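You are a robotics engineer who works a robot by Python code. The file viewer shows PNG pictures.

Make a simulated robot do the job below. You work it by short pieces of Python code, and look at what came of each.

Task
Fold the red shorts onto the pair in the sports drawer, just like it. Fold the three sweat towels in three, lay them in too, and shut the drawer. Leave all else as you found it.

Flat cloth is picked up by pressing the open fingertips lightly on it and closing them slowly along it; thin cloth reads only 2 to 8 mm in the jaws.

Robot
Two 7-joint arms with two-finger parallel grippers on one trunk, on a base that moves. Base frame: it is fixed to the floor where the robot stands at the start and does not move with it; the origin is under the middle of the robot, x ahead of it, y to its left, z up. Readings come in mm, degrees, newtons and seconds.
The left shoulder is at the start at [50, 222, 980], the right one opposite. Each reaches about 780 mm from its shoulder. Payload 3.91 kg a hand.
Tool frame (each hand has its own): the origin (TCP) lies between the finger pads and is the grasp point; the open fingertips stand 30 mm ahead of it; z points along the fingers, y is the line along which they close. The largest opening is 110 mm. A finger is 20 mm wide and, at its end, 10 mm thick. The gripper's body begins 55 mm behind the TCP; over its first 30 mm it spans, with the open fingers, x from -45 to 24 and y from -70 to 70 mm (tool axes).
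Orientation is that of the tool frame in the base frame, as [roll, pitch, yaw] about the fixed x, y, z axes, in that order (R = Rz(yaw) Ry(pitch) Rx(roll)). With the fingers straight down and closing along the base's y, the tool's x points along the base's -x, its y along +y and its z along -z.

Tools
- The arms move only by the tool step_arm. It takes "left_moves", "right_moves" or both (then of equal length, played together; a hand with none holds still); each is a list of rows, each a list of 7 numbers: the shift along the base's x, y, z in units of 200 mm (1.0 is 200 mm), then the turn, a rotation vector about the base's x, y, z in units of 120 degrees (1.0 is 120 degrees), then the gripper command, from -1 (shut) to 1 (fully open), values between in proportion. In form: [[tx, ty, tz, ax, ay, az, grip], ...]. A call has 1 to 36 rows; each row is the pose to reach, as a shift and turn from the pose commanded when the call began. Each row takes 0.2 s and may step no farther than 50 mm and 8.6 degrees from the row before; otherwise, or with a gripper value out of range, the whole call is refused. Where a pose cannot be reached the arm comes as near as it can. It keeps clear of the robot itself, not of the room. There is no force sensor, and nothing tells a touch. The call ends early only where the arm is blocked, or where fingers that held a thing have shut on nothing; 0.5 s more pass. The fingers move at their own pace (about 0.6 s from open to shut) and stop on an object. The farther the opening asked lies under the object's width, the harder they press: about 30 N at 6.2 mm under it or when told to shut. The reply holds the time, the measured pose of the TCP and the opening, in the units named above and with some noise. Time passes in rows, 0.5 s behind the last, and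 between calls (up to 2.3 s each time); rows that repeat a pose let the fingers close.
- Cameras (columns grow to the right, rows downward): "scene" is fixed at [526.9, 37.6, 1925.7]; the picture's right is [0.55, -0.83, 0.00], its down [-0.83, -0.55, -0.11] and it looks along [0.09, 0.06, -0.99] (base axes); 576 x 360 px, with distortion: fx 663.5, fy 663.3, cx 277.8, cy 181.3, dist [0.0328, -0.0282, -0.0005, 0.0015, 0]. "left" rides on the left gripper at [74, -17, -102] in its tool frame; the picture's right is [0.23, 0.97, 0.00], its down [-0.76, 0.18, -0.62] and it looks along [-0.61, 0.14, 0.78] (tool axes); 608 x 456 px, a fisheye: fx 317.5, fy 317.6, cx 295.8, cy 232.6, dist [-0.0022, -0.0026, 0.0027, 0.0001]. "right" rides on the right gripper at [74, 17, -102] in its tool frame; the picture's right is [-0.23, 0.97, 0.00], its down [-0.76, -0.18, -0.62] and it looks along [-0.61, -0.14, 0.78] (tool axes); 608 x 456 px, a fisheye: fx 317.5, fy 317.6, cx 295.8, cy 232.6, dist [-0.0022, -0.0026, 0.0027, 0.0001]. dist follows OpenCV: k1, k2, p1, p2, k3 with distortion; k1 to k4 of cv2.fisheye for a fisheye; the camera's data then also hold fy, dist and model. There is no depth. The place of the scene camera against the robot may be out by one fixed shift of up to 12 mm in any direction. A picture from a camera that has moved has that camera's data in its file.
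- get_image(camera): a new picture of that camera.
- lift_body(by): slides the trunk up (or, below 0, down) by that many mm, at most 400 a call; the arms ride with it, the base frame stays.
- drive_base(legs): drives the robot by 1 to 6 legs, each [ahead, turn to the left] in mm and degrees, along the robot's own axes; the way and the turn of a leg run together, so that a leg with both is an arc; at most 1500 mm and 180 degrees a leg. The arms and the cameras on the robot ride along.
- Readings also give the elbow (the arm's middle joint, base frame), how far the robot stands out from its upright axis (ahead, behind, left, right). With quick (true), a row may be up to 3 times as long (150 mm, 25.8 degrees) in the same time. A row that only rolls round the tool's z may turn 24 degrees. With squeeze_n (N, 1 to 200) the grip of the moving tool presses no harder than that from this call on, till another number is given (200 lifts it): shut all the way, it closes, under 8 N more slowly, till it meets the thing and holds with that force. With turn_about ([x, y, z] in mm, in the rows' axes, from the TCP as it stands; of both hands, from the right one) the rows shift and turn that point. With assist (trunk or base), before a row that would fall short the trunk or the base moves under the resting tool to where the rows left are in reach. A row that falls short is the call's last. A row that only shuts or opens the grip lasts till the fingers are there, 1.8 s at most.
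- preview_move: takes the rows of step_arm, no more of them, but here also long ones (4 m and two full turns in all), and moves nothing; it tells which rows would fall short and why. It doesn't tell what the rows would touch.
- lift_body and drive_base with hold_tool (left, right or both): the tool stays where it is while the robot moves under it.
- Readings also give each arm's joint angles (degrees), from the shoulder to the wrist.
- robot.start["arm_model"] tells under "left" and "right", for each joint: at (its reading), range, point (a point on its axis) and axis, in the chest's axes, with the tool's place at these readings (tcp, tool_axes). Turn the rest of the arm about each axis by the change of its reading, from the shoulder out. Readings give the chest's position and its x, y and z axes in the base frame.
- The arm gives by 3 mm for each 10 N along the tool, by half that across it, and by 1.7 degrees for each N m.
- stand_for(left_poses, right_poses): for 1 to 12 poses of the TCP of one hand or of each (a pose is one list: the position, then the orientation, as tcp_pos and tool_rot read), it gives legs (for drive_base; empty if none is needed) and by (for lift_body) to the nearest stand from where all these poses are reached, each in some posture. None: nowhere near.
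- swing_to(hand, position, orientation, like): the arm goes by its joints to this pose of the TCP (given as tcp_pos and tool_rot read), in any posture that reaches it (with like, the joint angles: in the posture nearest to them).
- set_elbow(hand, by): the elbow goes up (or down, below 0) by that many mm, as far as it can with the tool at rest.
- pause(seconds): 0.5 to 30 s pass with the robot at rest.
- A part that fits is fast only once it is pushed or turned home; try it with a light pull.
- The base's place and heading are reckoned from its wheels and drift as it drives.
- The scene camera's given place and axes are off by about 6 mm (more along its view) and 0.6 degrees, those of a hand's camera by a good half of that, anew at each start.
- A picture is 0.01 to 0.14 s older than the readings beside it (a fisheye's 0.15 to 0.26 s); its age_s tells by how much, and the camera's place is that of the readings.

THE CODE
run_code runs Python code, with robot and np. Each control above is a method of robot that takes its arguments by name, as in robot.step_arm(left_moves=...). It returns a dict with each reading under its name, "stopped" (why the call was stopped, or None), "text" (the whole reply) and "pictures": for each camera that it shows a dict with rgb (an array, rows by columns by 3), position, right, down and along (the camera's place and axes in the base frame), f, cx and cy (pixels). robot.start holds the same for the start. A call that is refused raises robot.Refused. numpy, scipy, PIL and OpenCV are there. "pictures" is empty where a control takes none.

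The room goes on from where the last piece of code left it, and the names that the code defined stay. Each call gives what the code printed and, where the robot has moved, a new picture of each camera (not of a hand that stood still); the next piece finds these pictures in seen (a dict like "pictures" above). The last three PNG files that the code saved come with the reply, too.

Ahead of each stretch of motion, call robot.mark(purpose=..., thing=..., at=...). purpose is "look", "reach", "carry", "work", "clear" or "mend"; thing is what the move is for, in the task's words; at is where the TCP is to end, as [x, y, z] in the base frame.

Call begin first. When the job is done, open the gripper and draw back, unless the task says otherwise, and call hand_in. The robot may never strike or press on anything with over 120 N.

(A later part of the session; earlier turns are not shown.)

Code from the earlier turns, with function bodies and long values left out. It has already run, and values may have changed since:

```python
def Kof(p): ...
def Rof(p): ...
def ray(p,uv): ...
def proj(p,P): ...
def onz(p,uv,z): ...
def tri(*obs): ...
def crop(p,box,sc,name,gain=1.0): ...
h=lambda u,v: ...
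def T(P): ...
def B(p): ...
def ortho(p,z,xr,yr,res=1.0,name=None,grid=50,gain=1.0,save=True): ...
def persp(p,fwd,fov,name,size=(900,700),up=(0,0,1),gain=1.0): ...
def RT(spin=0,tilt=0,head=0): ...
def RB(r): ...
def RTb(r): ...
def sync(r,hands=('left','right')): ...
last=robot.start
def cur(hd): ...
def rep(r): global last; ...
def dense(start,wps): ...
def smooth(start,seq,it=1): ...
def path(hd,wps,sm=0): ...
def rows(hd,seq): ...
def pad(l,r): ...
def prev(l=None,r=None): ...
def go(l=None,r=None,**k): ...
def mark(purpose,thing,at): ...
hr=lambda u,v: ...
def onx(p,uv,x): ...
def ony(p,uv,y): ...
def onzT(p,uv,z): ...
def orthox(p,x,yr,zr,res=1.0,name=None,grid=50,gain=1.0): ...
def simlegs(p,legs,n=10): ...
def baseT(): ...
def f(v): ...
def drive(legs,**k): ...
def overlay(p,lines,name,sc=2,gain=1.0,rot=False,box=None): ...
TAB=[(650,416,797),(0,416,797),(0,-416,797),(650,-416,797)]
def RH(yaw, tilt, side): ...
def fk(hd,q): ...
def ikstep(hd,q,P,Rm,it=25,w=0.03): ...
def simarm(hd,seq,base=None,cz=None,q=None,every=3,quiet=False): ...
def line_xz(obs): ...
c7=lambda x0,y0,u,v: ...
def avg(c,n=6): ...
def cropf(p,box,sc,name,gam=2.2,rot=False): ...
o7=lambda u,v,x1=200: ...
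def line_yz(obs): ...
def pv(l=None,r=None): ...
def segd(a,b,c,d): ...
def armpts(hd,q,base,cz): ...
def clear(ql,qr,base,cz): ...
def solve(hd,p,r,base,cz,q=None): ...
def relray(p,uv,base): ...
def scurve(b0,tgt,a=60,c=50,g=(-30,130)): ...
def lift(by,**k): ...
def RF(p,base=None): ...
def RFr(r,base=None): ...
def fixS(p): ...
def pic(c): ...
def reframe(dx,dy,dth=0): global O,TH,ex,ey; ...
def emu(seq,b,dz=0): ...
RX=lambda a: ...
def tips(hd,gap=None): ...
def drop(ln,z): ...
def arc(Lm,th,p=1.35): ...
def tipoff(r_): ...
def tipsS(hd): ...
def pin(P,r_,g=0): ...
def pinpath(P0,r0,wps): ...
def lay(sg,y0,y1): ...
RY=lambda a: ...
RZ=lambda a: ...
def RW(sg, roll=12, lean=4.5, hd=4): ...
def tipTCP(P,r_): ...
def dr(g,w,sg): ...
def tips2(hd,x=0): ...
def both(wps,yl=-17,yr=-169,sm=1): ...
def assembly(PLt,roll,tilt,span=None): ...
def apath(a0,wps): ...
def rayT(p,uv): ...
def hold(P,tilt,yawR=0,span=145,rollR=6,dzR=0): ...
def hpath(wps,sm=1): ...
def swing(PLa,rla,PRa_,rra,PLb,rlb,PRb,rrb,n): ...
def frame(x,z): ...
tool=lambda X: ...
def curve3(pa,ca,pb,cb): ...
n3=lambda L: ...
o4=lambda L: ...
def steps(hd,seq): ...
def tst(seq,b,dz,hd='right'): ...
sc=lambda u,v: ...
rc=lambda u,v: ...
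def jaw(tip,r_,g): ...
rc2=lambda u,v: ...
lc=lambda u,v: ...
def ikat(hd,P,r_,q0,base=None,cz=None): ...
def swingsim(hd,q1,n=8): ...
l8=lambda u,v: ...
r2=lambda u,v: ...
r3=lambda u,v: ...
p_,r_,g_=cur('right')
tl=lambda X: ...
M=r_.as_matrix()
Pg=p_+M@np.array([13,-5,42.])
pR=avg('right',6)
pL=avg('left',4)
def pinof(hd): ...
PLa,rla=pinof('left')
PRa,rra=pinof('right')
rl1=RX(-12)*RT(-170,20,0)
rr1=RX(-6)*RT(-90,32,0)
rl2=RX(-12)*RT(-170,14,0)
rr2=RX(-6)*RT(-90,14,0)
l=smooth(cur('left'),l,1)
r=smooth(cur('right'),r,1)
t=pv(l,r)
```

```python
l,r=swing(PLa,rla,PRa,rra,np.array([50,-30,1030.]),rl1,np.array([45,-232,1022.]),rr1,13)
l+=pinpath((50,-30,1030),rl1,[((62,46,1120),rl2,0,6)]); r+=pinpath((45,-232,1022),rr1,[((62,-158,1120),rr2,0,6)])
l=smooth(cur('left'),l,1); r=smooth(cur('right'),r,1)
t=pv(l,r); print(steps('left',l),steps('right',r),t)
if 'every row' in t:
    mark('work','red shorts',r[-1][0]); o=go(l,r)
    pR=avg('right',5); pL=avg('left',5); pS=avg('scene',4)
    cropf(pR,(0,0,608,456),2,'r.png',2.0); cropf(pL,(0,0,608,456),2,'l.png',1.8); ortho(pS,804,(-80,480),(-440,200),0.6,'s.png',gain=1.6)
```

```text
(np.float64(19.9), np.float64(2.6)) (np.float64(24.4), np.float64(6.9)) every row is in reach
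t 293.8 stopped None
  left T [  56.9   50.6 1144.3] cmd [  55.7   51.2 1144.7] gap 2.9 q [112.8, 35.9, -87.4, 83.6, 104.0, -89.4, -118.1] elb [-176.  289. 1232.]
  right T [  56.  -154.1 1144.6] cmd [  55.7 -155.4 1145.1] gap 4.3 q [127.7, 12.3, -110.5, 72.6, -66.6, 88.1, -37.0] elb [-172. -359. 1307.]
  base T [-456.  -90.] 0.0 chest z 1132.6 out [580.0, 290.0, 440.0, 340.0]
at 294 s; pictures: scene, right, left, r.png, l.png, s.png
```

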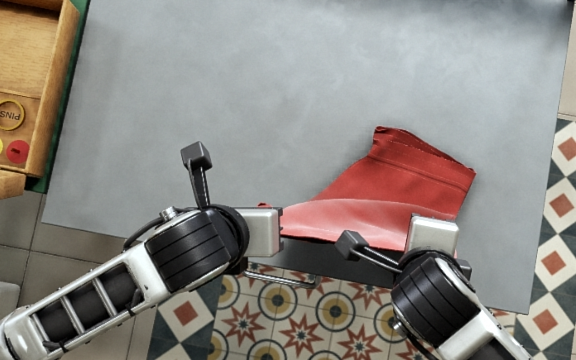

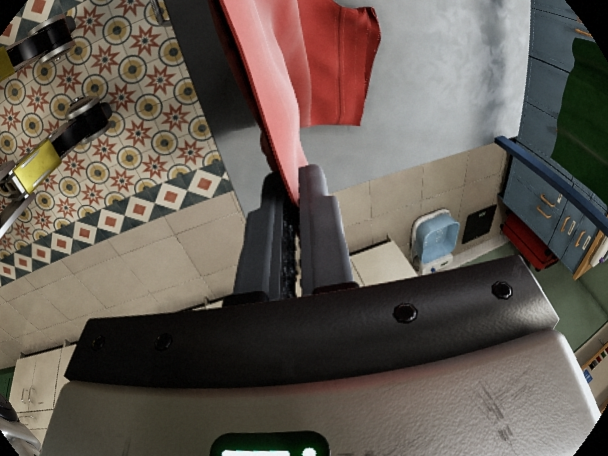

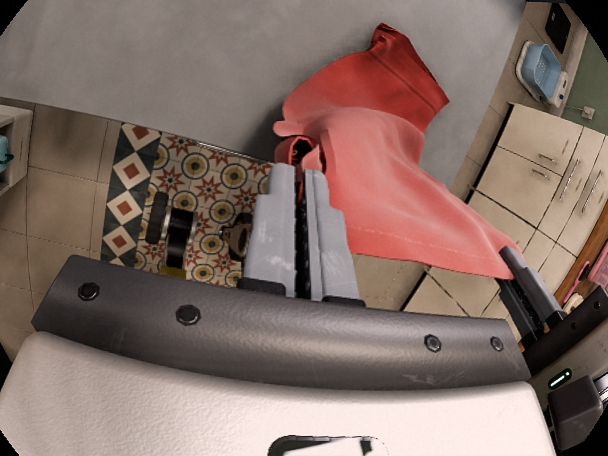

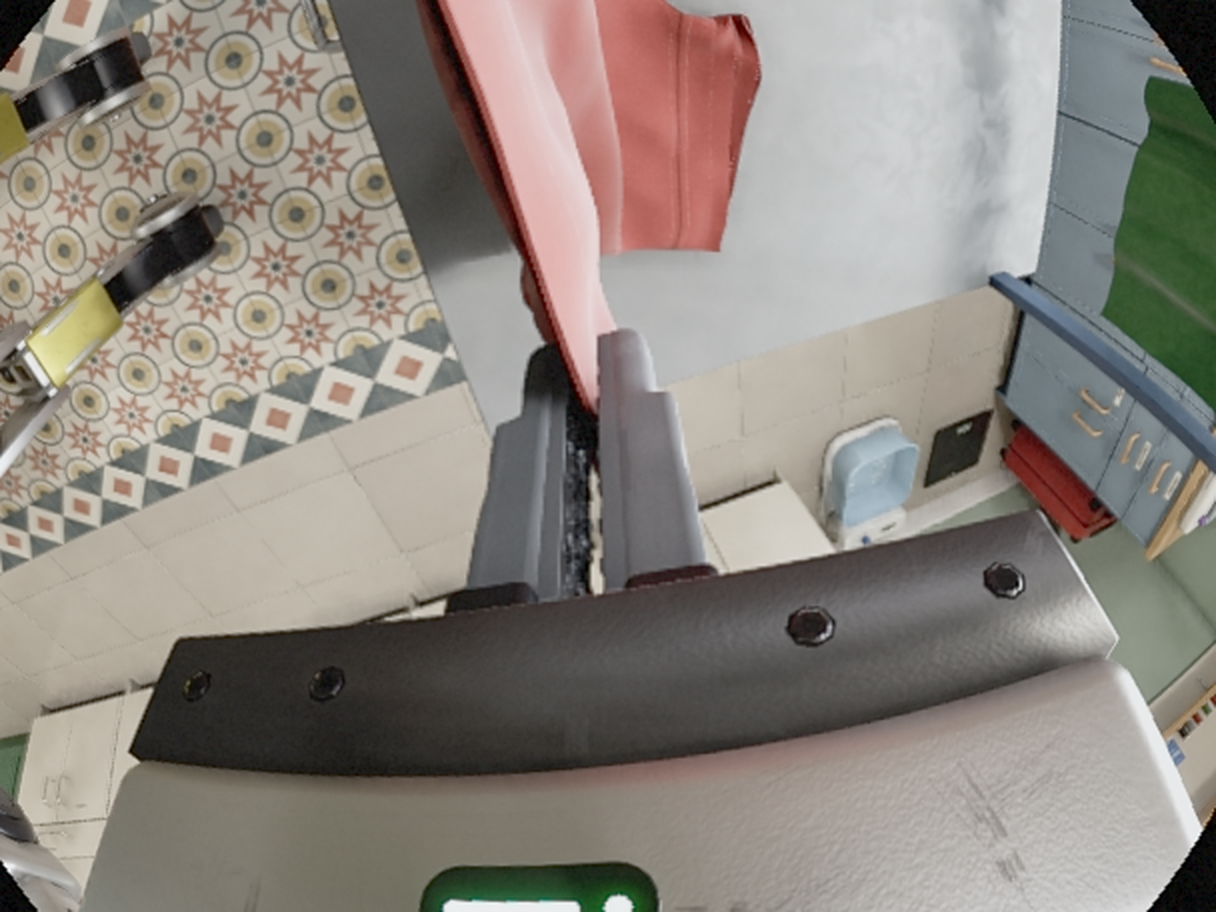

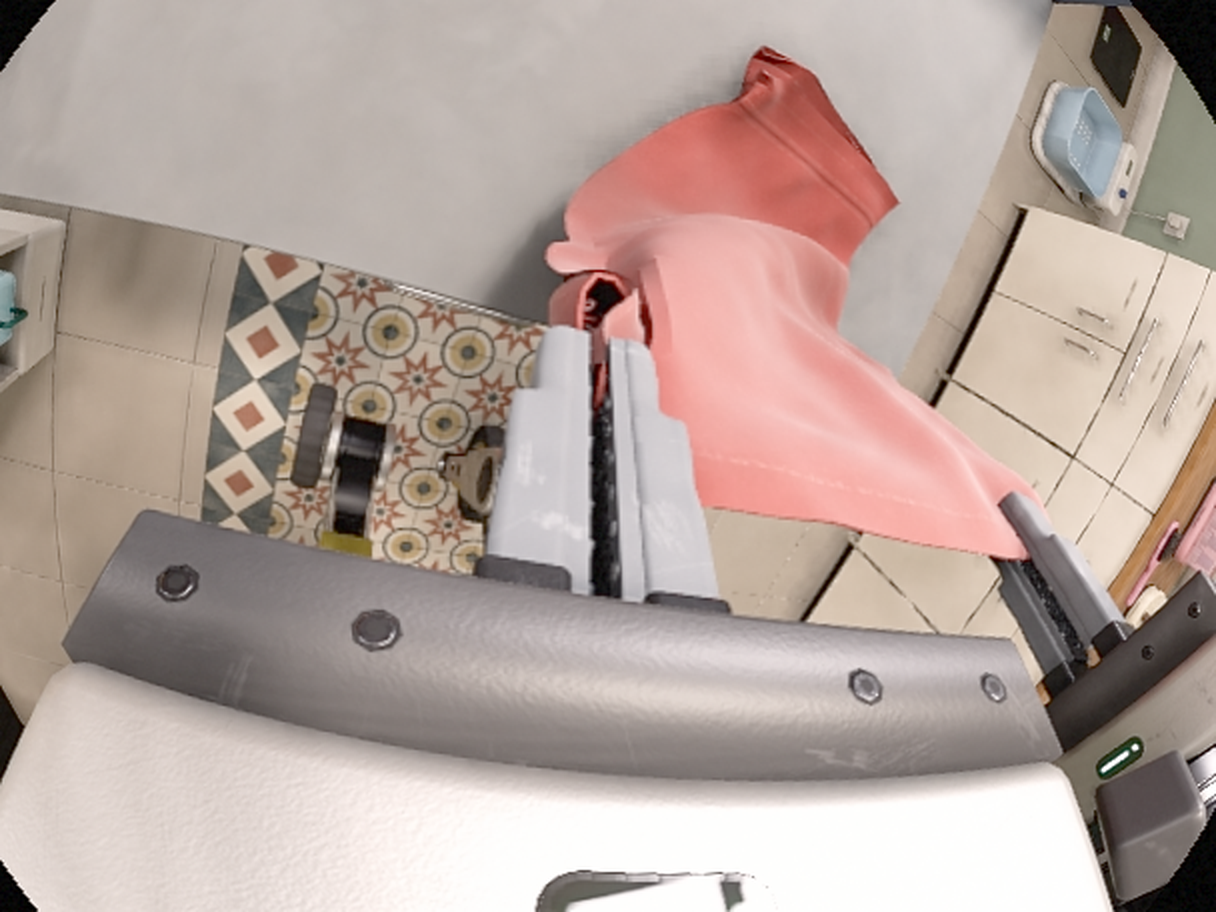

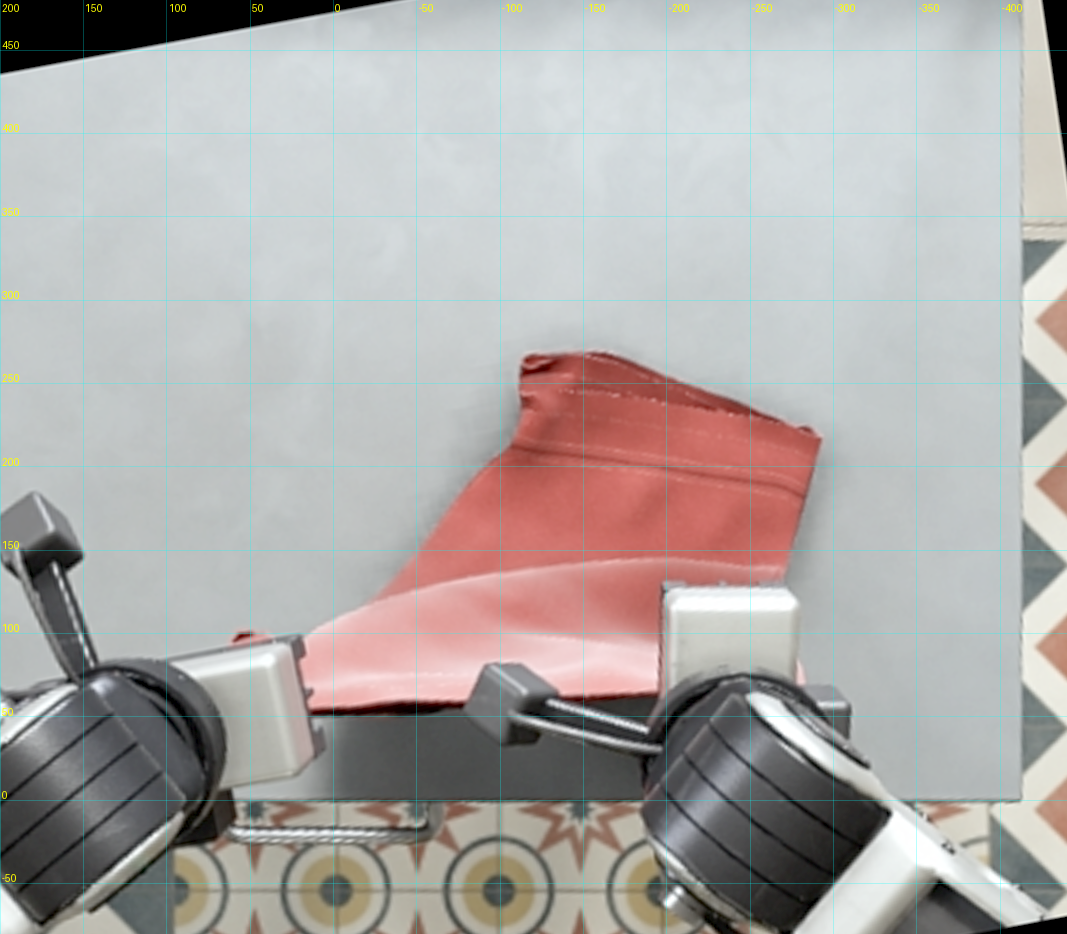

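```python
rl3=RX(-8)*RT(-112,34,0)
l=pinpath((62,46,1120),rl2,[((62,42,1120),rl3,0,8)])
t=pv(l,None); print(steps('left',l),t)
if 'every row' in t:
    mark('work','red shorts',l[-1][0]); o=go(l,None)
    pR=avg('right',5); pL=avg('left',10); pS=avg('scene',4)
    cropf(pL,(150,20,460,330),4,'l.png',2.4)
```

```text
(np.float64(1.6), np.float64(7.5)) every row is in reach
t 296.4 stopped None
  left T [  48.3   44.8 1140.7] cmd [  47.5   45.  1141.3] gap 2.9 q [117.4, 41.4, -93.0, 104.0, 86.2, -78.1, -44.9] elb [-199.  313. 1241.]
  right T [  56.6 -155.5 1144.4] cmd [  55.7 -155.4 1145.1] gap 4.3 q [127.7, 12.5, -110.6, 72.7, -66.7, 88.1, -36.6] elb [-171. -360. 1307.]
  base T [-456.  -90.] 0.0 chest z 1132.6 out [560.0, 290.0, 460.0, 340.0]
at 297 s; pictures: scene, left, l.png
```

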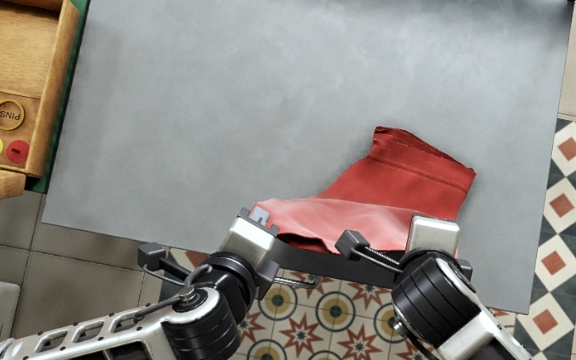

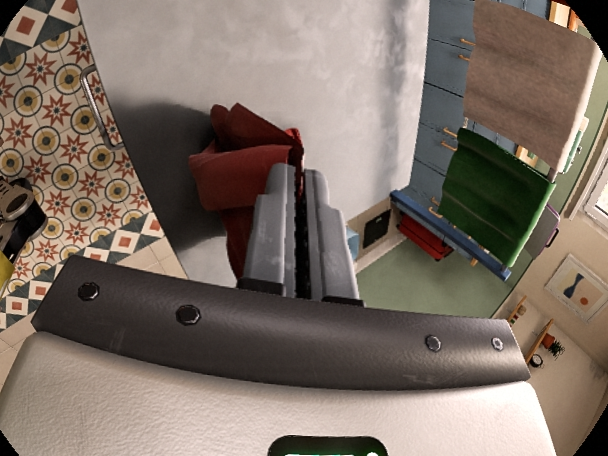

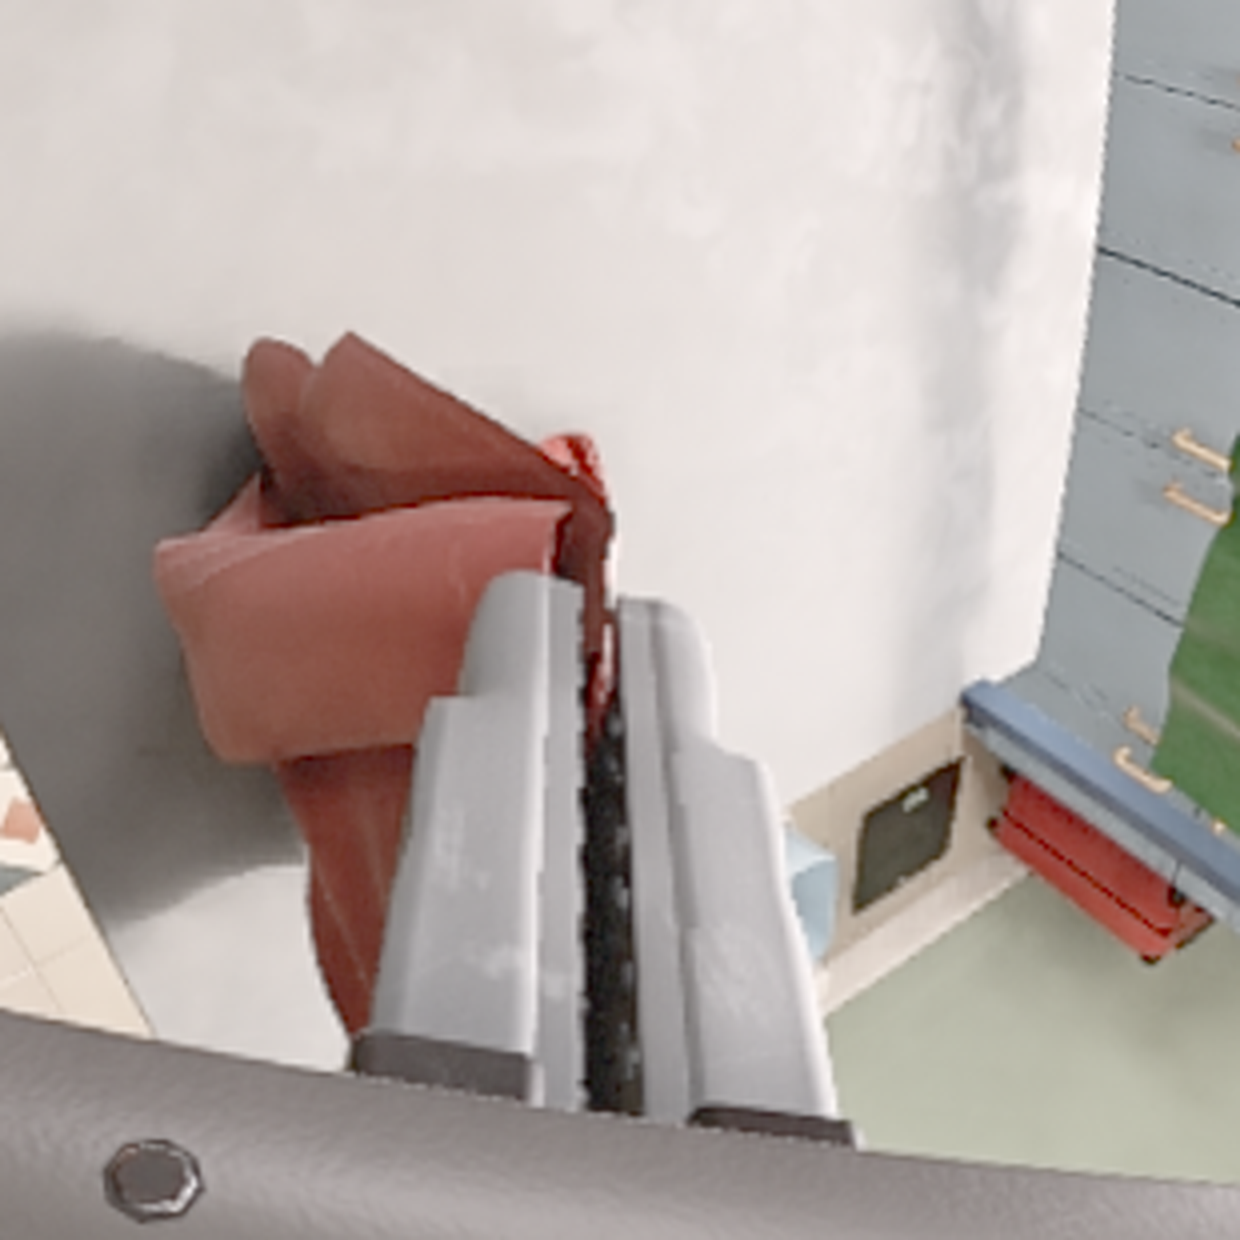

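```python
pS=avg('scene',12); pR=avg('right',6)
cropf(pS,(225,170,425,290),6,'s.png',2.4); cropf(pR,(150,0,400,220),5,'r.png',2.6)
print(T(pL['position']))
for uv in[(190,156),(204,210),(292,147),(216,107),(237,103)]:
    print(uv,[onzT(pL,uv,z)[0].round(0).tolist() for z in(1050,1000,950,900,850)])
```

```text
[   1.85537811  131.81716778 1220.2       ]
(190, 156) [[35.0, 42.0, 1050.0], [44.0, 16.0, 1000.0], [54.0, -10.0, 950.0], [63.0, -36.0, 900.0], [73.0, -63.0, 850.0]]
(204, 210) [[32.0, 1.0, 1050.0], [41.0, -38.0, 1000.0], [50.0, -77.0, 950.0], [59.0, -115.0, 900.0], [68.0, -154.0, 850.0]]
(292, 147) [[106.0, 19.0, 1050.0], [137.0, -15.0, 1000.0], [168.0, -48.0, 950.0], [198.0, -81.0, 900.0], [229.0, -115.0, 850.0]]
(216, 107) [[58.0, 66.0, 1050.0], [74.0, 47.0, 1000.0], [90.0, 28.0, 950.0], [107.0, 8.0, 900.0], [123.0, -11.0, 850.0]]
(237, 103) [[71.0, 64.0, 1050.0], [91.0, 44.0, 1000.0], [112.0, 24.0, 950.0], [132.0, 4.0, 900.0], [152.0, -16.0, 850.0]]
at 297 s; pictures: s.png, r.png
```

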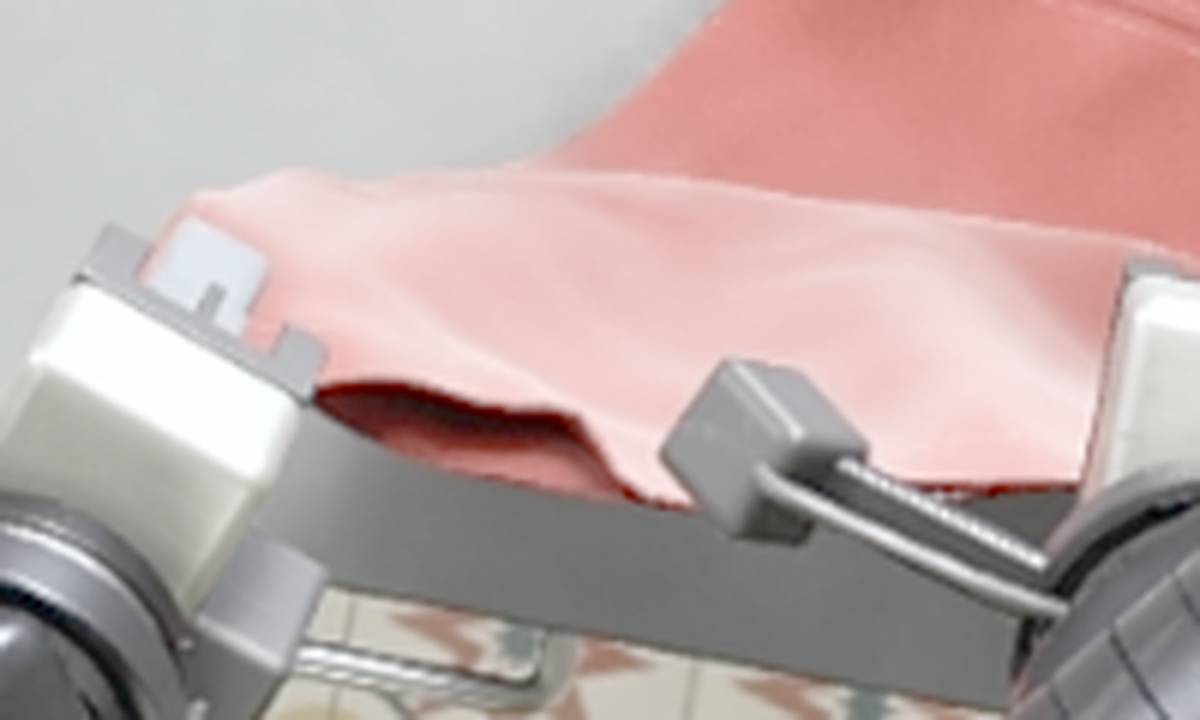

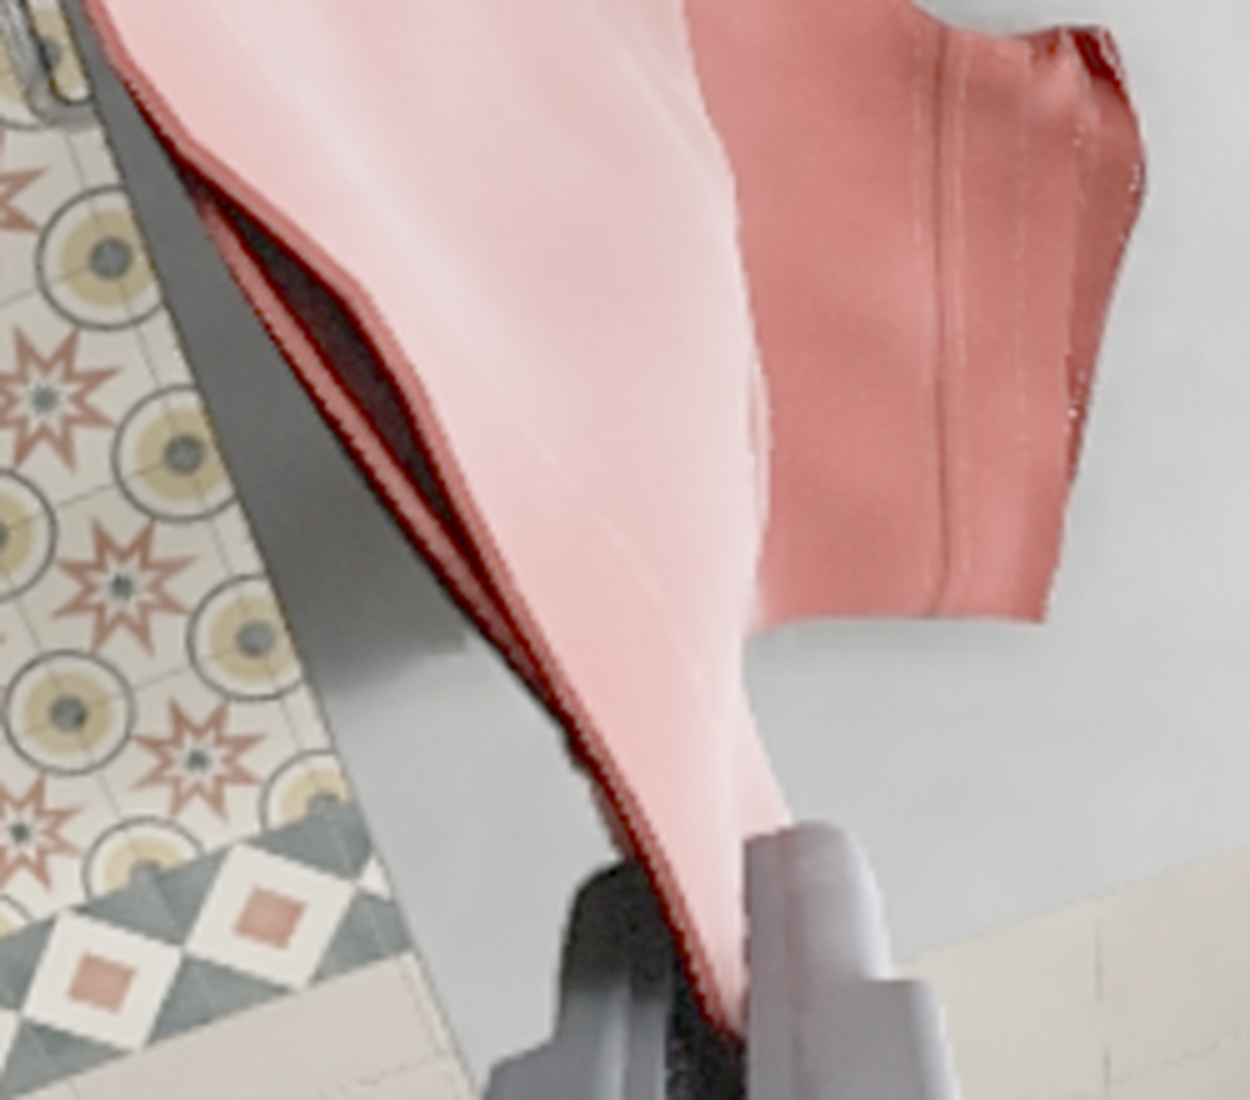

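```python
def hp(x,z,tl,tr,yl,yr,sl=-92): return pin((x,yl,z),RX(-5)*RT(sl,tl,0)),pin((x,yr,z),RX(-4)*RT(-90,tr,0))
def foldwps(yl,yr,xe=150):
    return [(hp(15,1060,8,4,yl+28,yr+28,-100),3),(hp(-30,1000,-6,-8,yl+8,yr+8),3),(hp(5,978,-14,-12,yl,yr),2),(hp(62,940,-24,-18,yl,yr),3),(hp(112,885,-34,-22,yl,yr),3),(hp(xe,822,-42,-25,yl,yr),4)]
l,r=hpath(foldwps(-8,-208),1)
for bx in(-290,-275):
    b=(bx,-90,0)
    ql,w1,_=solve('left',*cur('left')[:2],b,1133,q=last['left_joint angles']); qr,w2,_=solve('right',*cur('right')[:2],b,1133,q=last['right_joint angles'])
    print(bx,w1,w2); simarm('left',l,b,1133,ql,every=3); simarm('right',r,b,1133,qr,every=3)
print(steps('left',l),steps('right',r))
```

```text
-290 0 0
0 [  35.   37. 1123.] [124.  48. -84. 135. 103. -89. -18.] err 0 0 elb [ -65.  341. 1254.]
3 [  -2.   16. 1066.] [117.  43. -89. 132. 114. -87.  -8.] err 0 0 elb [ -32.  319. 1238.]
6 [  -8.   -2. 1014.] [107.  38. -93. 127. 116. -84.  -5.] err 0 0 elb [  -5.  302. 1203.]
9 [ 52.  -6. 977.] [ 97.  33. -95. 107. 117. -89. -20.] err 0 0 elb [  18.  279. 1165.]
12 [109.  -6. 926.] [ 89.  25. -96.  83. 118. -96. -36.] err 0 0 elb [  38.  240. 1124.]
15 [147.  -6. 874.] [  81.   15.  -97.   58.  117. -102.  -49.] err 0 0 elb [  49.  189. 1086.]
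17 [167.  -6. 841.] [  76.    5.  -97.   36.  114. -108.  -61.] err 0 0 elb [  49.  136. 1060.]
0 [  42. -163. 1125.] [133.  27. -97. 115. -61.  91.  -6.] err 0 0 elb [ -37. -431. 1317.]
3 [  -0. -185. 1066.] [125.  33. -98. 125. -59.  87.  -2.] err 0 0 elb [ -26. -458. 1281.]
6 [  -8. -202. 1015.] [ 116.   36. -102.  126.  -61.   86.   -4.] err 0 0 elb [ -12. -473. 1240.]
9 [  50. -206.  978.] [ 107.   34. -105.  111.  -64.   88.  -16.] err 0 0 elb [   8. -462. 1205.]
12 [ 105. -206.  928.] [  99.   28. -107.   94.  -66.   90.  -28.] err 0 0 elb [  29. -436. 1169.]
15 [ 141. -206.  877.] [  91.   23. -108.   78.  -69.   90.  -37.] err 0 0 elb [  42. -409. 1132.]
17 [ 161. -206.  846.] [  86.   18. -107.   68.  -70.   91.  -42.] err 0 0 elb [  47. -388. 1108.]
-275 0 0
0 [  35.   37. 1123.] [125.  49. -83. 137. 105. -89. -16.] err 0 0 elb [ -54.  342. 1258.]
3 [  -2.   16. 1066.] [118.  43. -88. 134. 116. -86.  -5.] err 0 0 elb [ -20.  320. 1241.]
6 [  -8.   -2. 1014.] [107.  39. -92. 130. 116. -83.  -3.] err 0 0 elb [   9.  303. 1205.]
9 [ 52.  -6. 977.] [ 97.  34. -95. 111. 117. -88. -18.] err 0 0 elb [  30.  284. 1165.]
12 [109.  -6. 926.] [ 89.  27. -96.  88. 118. -94. -33.] err 0 0 elb [  50.  248. 1124.]
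15 [147.  -6. 874.] [  81.   17.  -97.   64.  117. -101.  -46.] err 0 0 elb [  61.  202. 1086.]
17 [167.  -6. 841.] [  77.    9.  -97.   45.  115. -106.  -56.] err 0 0 elb [  63.  159. 1062.]
0 [  42. -163. 1125.] [133.  28. -96. 118. -60.  90.  -4.] err 0 0 elb [ -25. -432. 1319.]
3 [  -0. -185. 1066.] [126.  33. -97. 128. -58.  86.   1.] err 0 0 elb [ -13. -459. 1283.]
6 [  -8. -202. 1015.] [ 116.   37. -101.  129.  -61.   85.   -2.] err 0 0 elb [ 1.000e+00 -4.740e+02  1.241e+03]
9 [  50. -206.  978.] [ 108.   35. -105.  115.  -64.   88.  -14.] err 0 0 elb [  20. -466. 1206.]
12 [ 105. -206.  928.] [  99.   30. -107.   98.  -66.   89.  -25.] err 0 0 elb [  41. -443. 1169.]
15 [ 141. -206.  877.] [  91.   24. -108.   83.  -69.   89.  -34.] err 0 0 elb [  54. -418. 1133.]
17 [ 161. -206.  846.] [  86.   21. -107.   73.  -70.   90.  -39.] err 0 0 elb [  60. -399. 1109.]
(np.float64(26.2), np.float64(9.4)) (np.float64(25.5), np.float64(4.0))
at 297 s; pictures: none, as the robot has not moved
```

```python
mark('work','red shorts',(161,-206,846))
drive([[170,0]],hold_tool='both')
def hp(x,z,tl,tr,yl,yr,sl=-98): return pin((x,yl,z),RX(-5)*RT(sl,tl,0)),pin((x,yr,z),RX(-4)*RT(-90,tr,0))
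def foldwps(yl,yr,xe=150):
    return [(hp(15,1060,8,4,yl+28,yr+28,-104),4),(hp(-30,1000,-6,-8,yl+8,yr+8),3),(hp(5,978,-14,-12,yl,yr),2),(hp(62,940,-24,-18,yl,yr),3),(hp(112,885,-34,-22,yl,yr),3),(hp(xe,822,-42,-25,yl,yr),4)]
l,r=hpath(foldwps(-10,-208),1)
t=pv(l,r); print(steps('left',l),steps('right',r),t)
pS=avg('scene',3); overlay(pS,tips2('right')+tips2('left')+TAB,'s.png',2,1.4)
```

```text
t 300.6 stopped None
  left T [  42.5   44.2 1140.7] cmd [  42.5   44.2 1140.7] gap 2.9 q [128.3, 51.6, -85.9, 137.0, 97.5, -86.5, -21.9] elb [ -88.  351. 1258.]
  right T [  50.4 -155.6 1144.9] cmd [  50.4 -155.6 1144.9] gap 4.3 q [142.1, 23.5, -105.0, 111.5, -58.0, 85.6, -10.9] elb [ -68. -414. 1351.]
  base T [-292.  -93.] 0.0 chest z 1133.1 out [390.0, 290.0, 500.0, 380.0]
(np.float64(26.2), np.float64(6.8)) (np.float64(25.3), np.float64(4.0)) every row is in reach
at 301 s; pictures: scene, right, left, s.png
```

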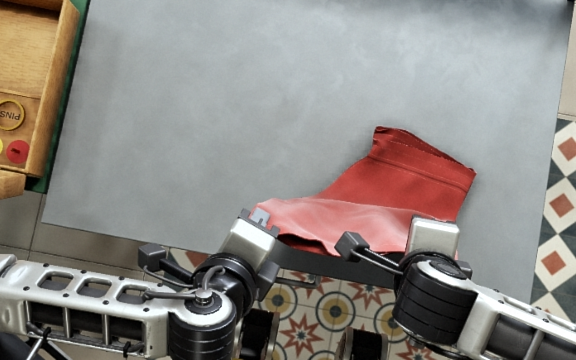

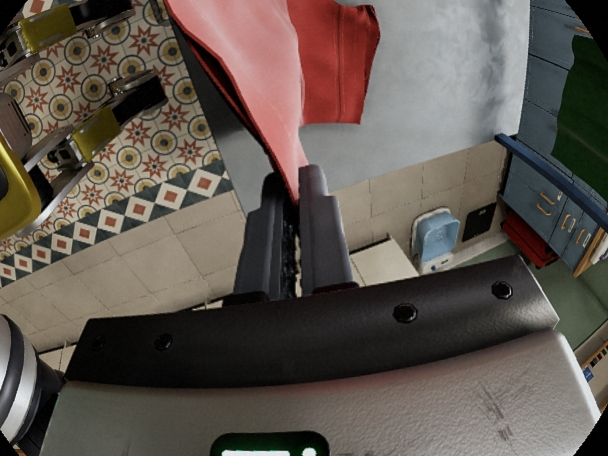

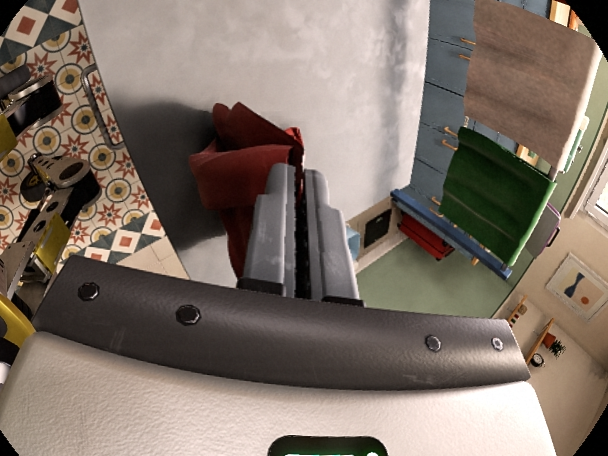

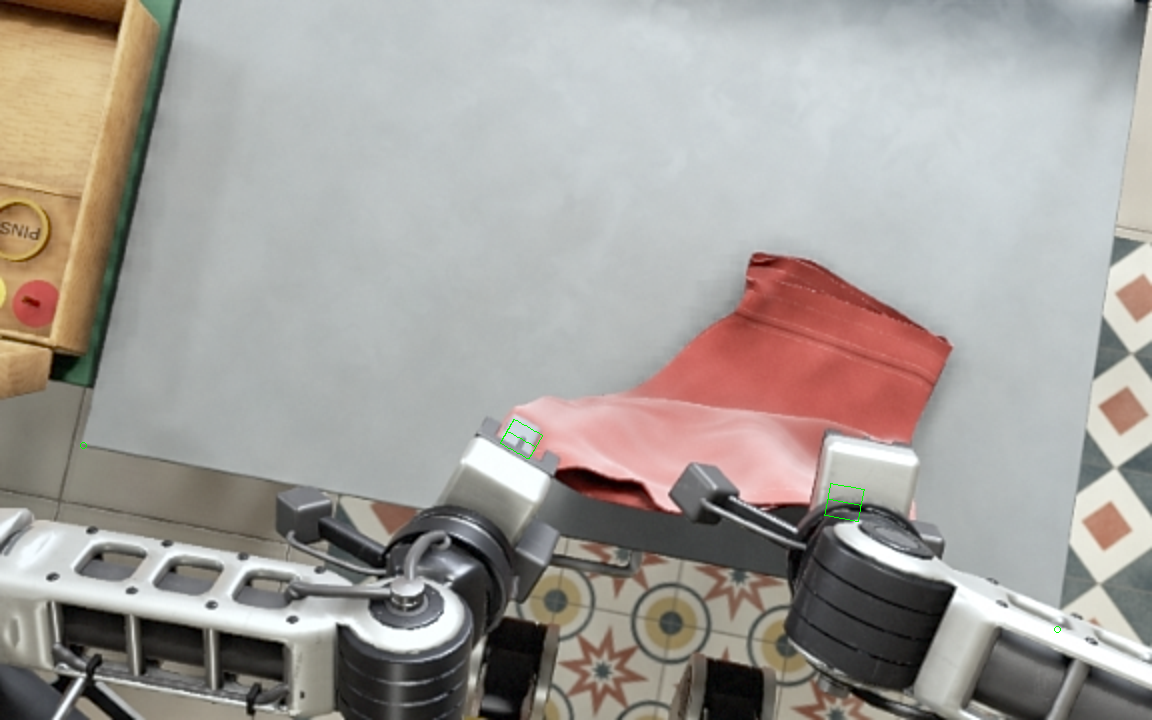

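```python
o=go(l,r)
pR=avg('right',5); pL=avg('left',8); pS=avg('scene',6)
cropf(pR,(0,0,608,456),2,'r.png',2.0); cropf(pL,(0,0,608,456),2,'l.png',2.0); ortho(pS,812,(-100,330),(-380,120),0.42,'s.png',gain=1.7)
```

```text
t 305.3 stopped None
  left T [167.1  -8.9 841.8] cmd [167.4  -8.3 841.2] gap 2.9 q [78.0, 2.7, -103.1, 32.3, 119.4, -107.2, -70.0] elb [  46.  125. 1067.]
  right T [ 160.4 -206.4  846. ] cmd [ 161.  -206.4  845.5] gap 4.3 q [92.6, 14.6, -120.4, 65.5, -58.6, 85.0, -46.9] elb [  47. -372. 1137.]
  base T [-292.  -93.] 0.0 chest z 1133.7 out [640.0, 290.0, 290.0, 360.0]
at 305 s; pictures: scene, right, left, r.png, l.png, s.png
```

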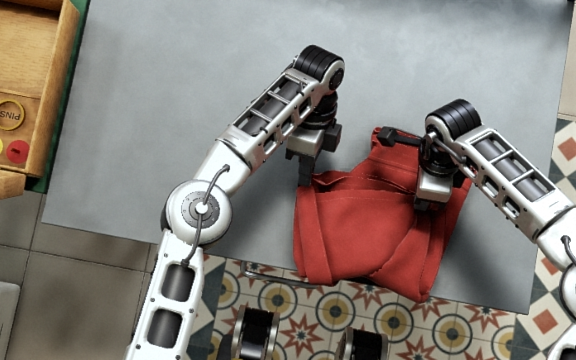

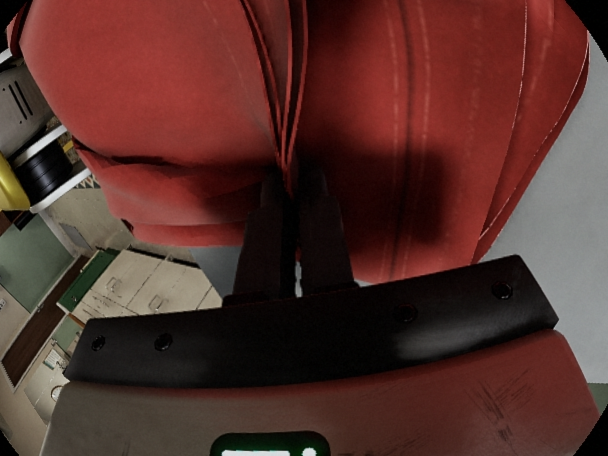

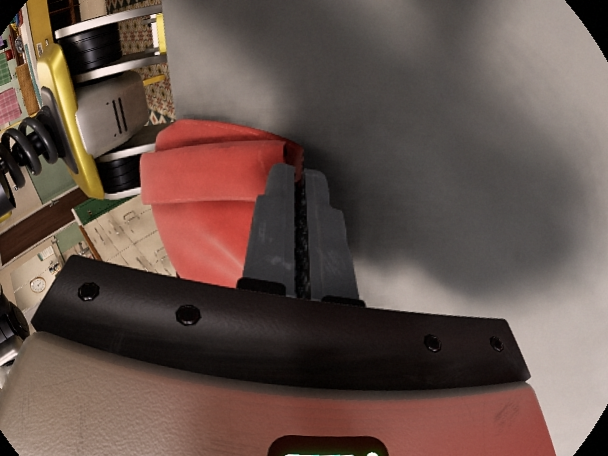

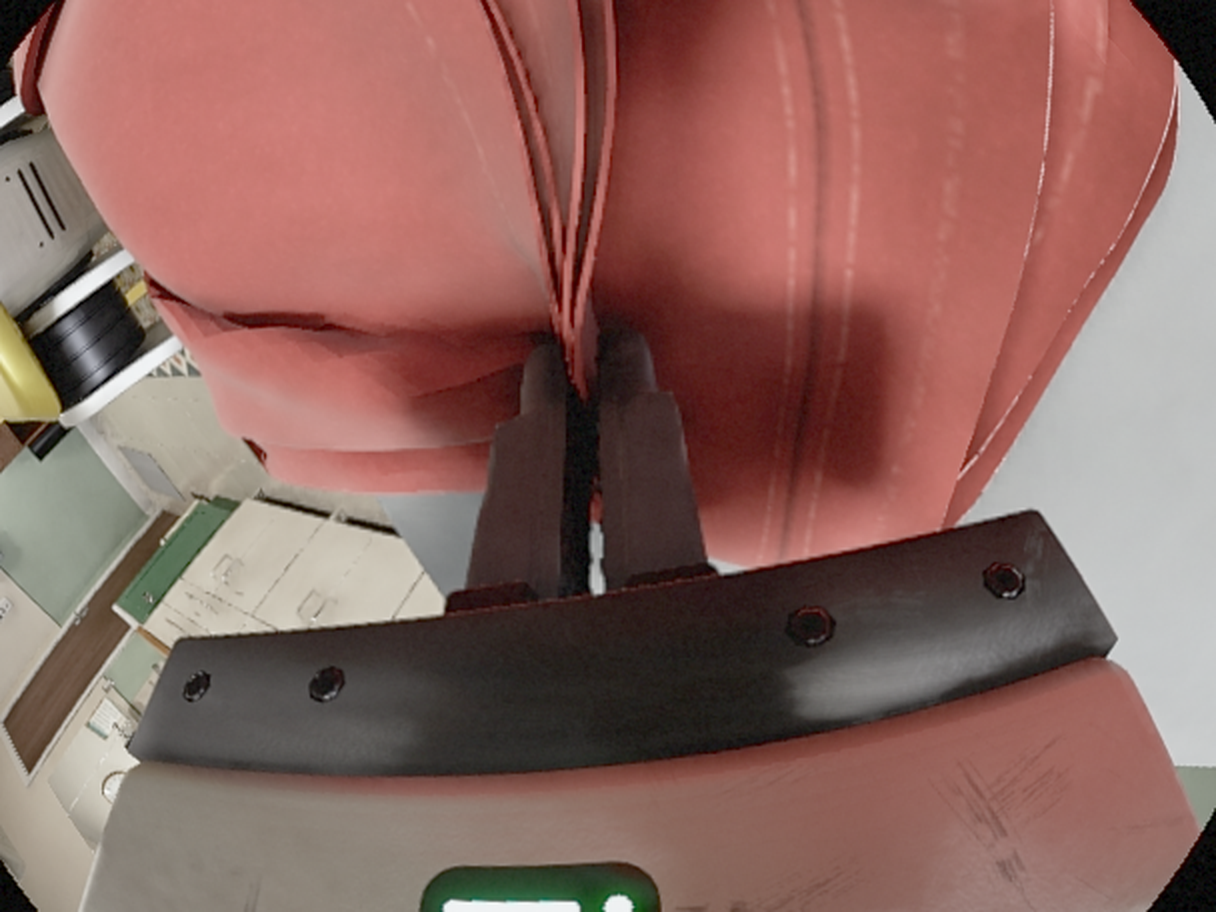

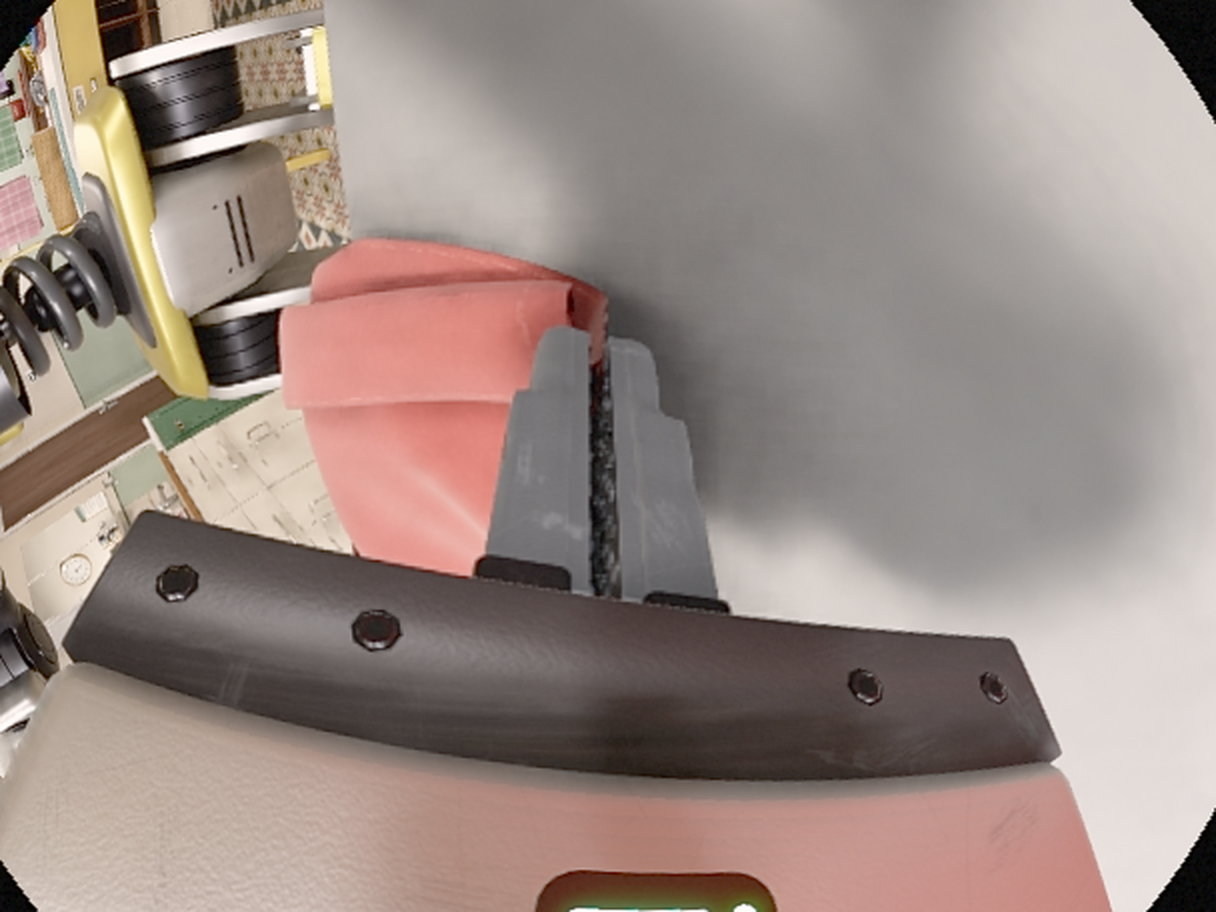

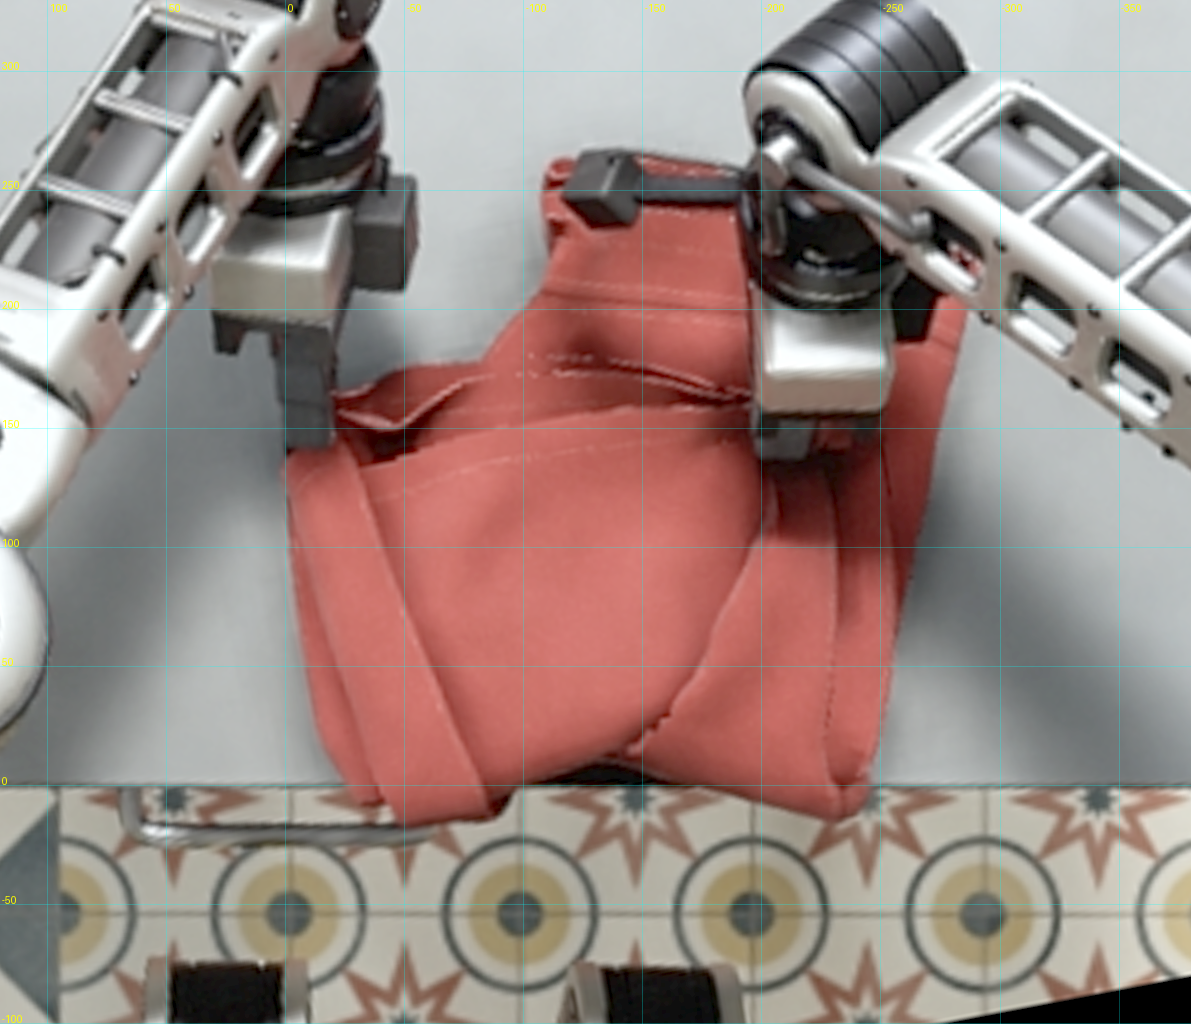

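```python
p_,r_,g_=cur('left'); M=r_.as_matrix(); u=M[:,1]*np.sign(M[2,1]); tipL=p_+30*M[:,2]-1.4*u; print(tipL)
tip2=tipL+[0,0,-7]
l=path('left',[(*jaw(tip2,r_,0),2),(*jaw(tip2,r_,62),5),(None,None,62,1)],0)
t=pv(l,None); print(steps('left',l),t)
if 'every row' in t:
    mark('mend','red shorts',l[-1][0]); o=go(l,None)
    pL=avg('left',8); pS=avg('scene',6)
    cropf(pL,(100,60,420,300),4,'l.png',2.2); ortho(pS,812,(-100,330),(-380,120),0.42,'s.png',gain=1.7)
```

```text
[148.3537552 -10.5340297 818.1315778]
(np.float64(6.2), 0) every row is in reach
t 307.3 stopped None
  left T [145.7  -2.6 853.6] cmd [145.6  -2.5 853.4] gap 61.9 q [81.1, 10.7, -104.7, 49.3, 122.6, -103.0, -62.1] elb [  48.  166. 1083.]
  right T [ 160.6 -206.5  846. ] cmd [ 161.  -206.4  845.5] gap 4.3 q [92.6, 14.6, -120.4, 65.7, -58.7, 84.9, -46.8] elb [  47. -372. 1137.]
  base T [-292.  -93.] 0.0 chest z 1134.0 out [620.0, 290.0, 330.0, 360.0]
at 307 s; pictures: scene, left, l.png, s.png
```

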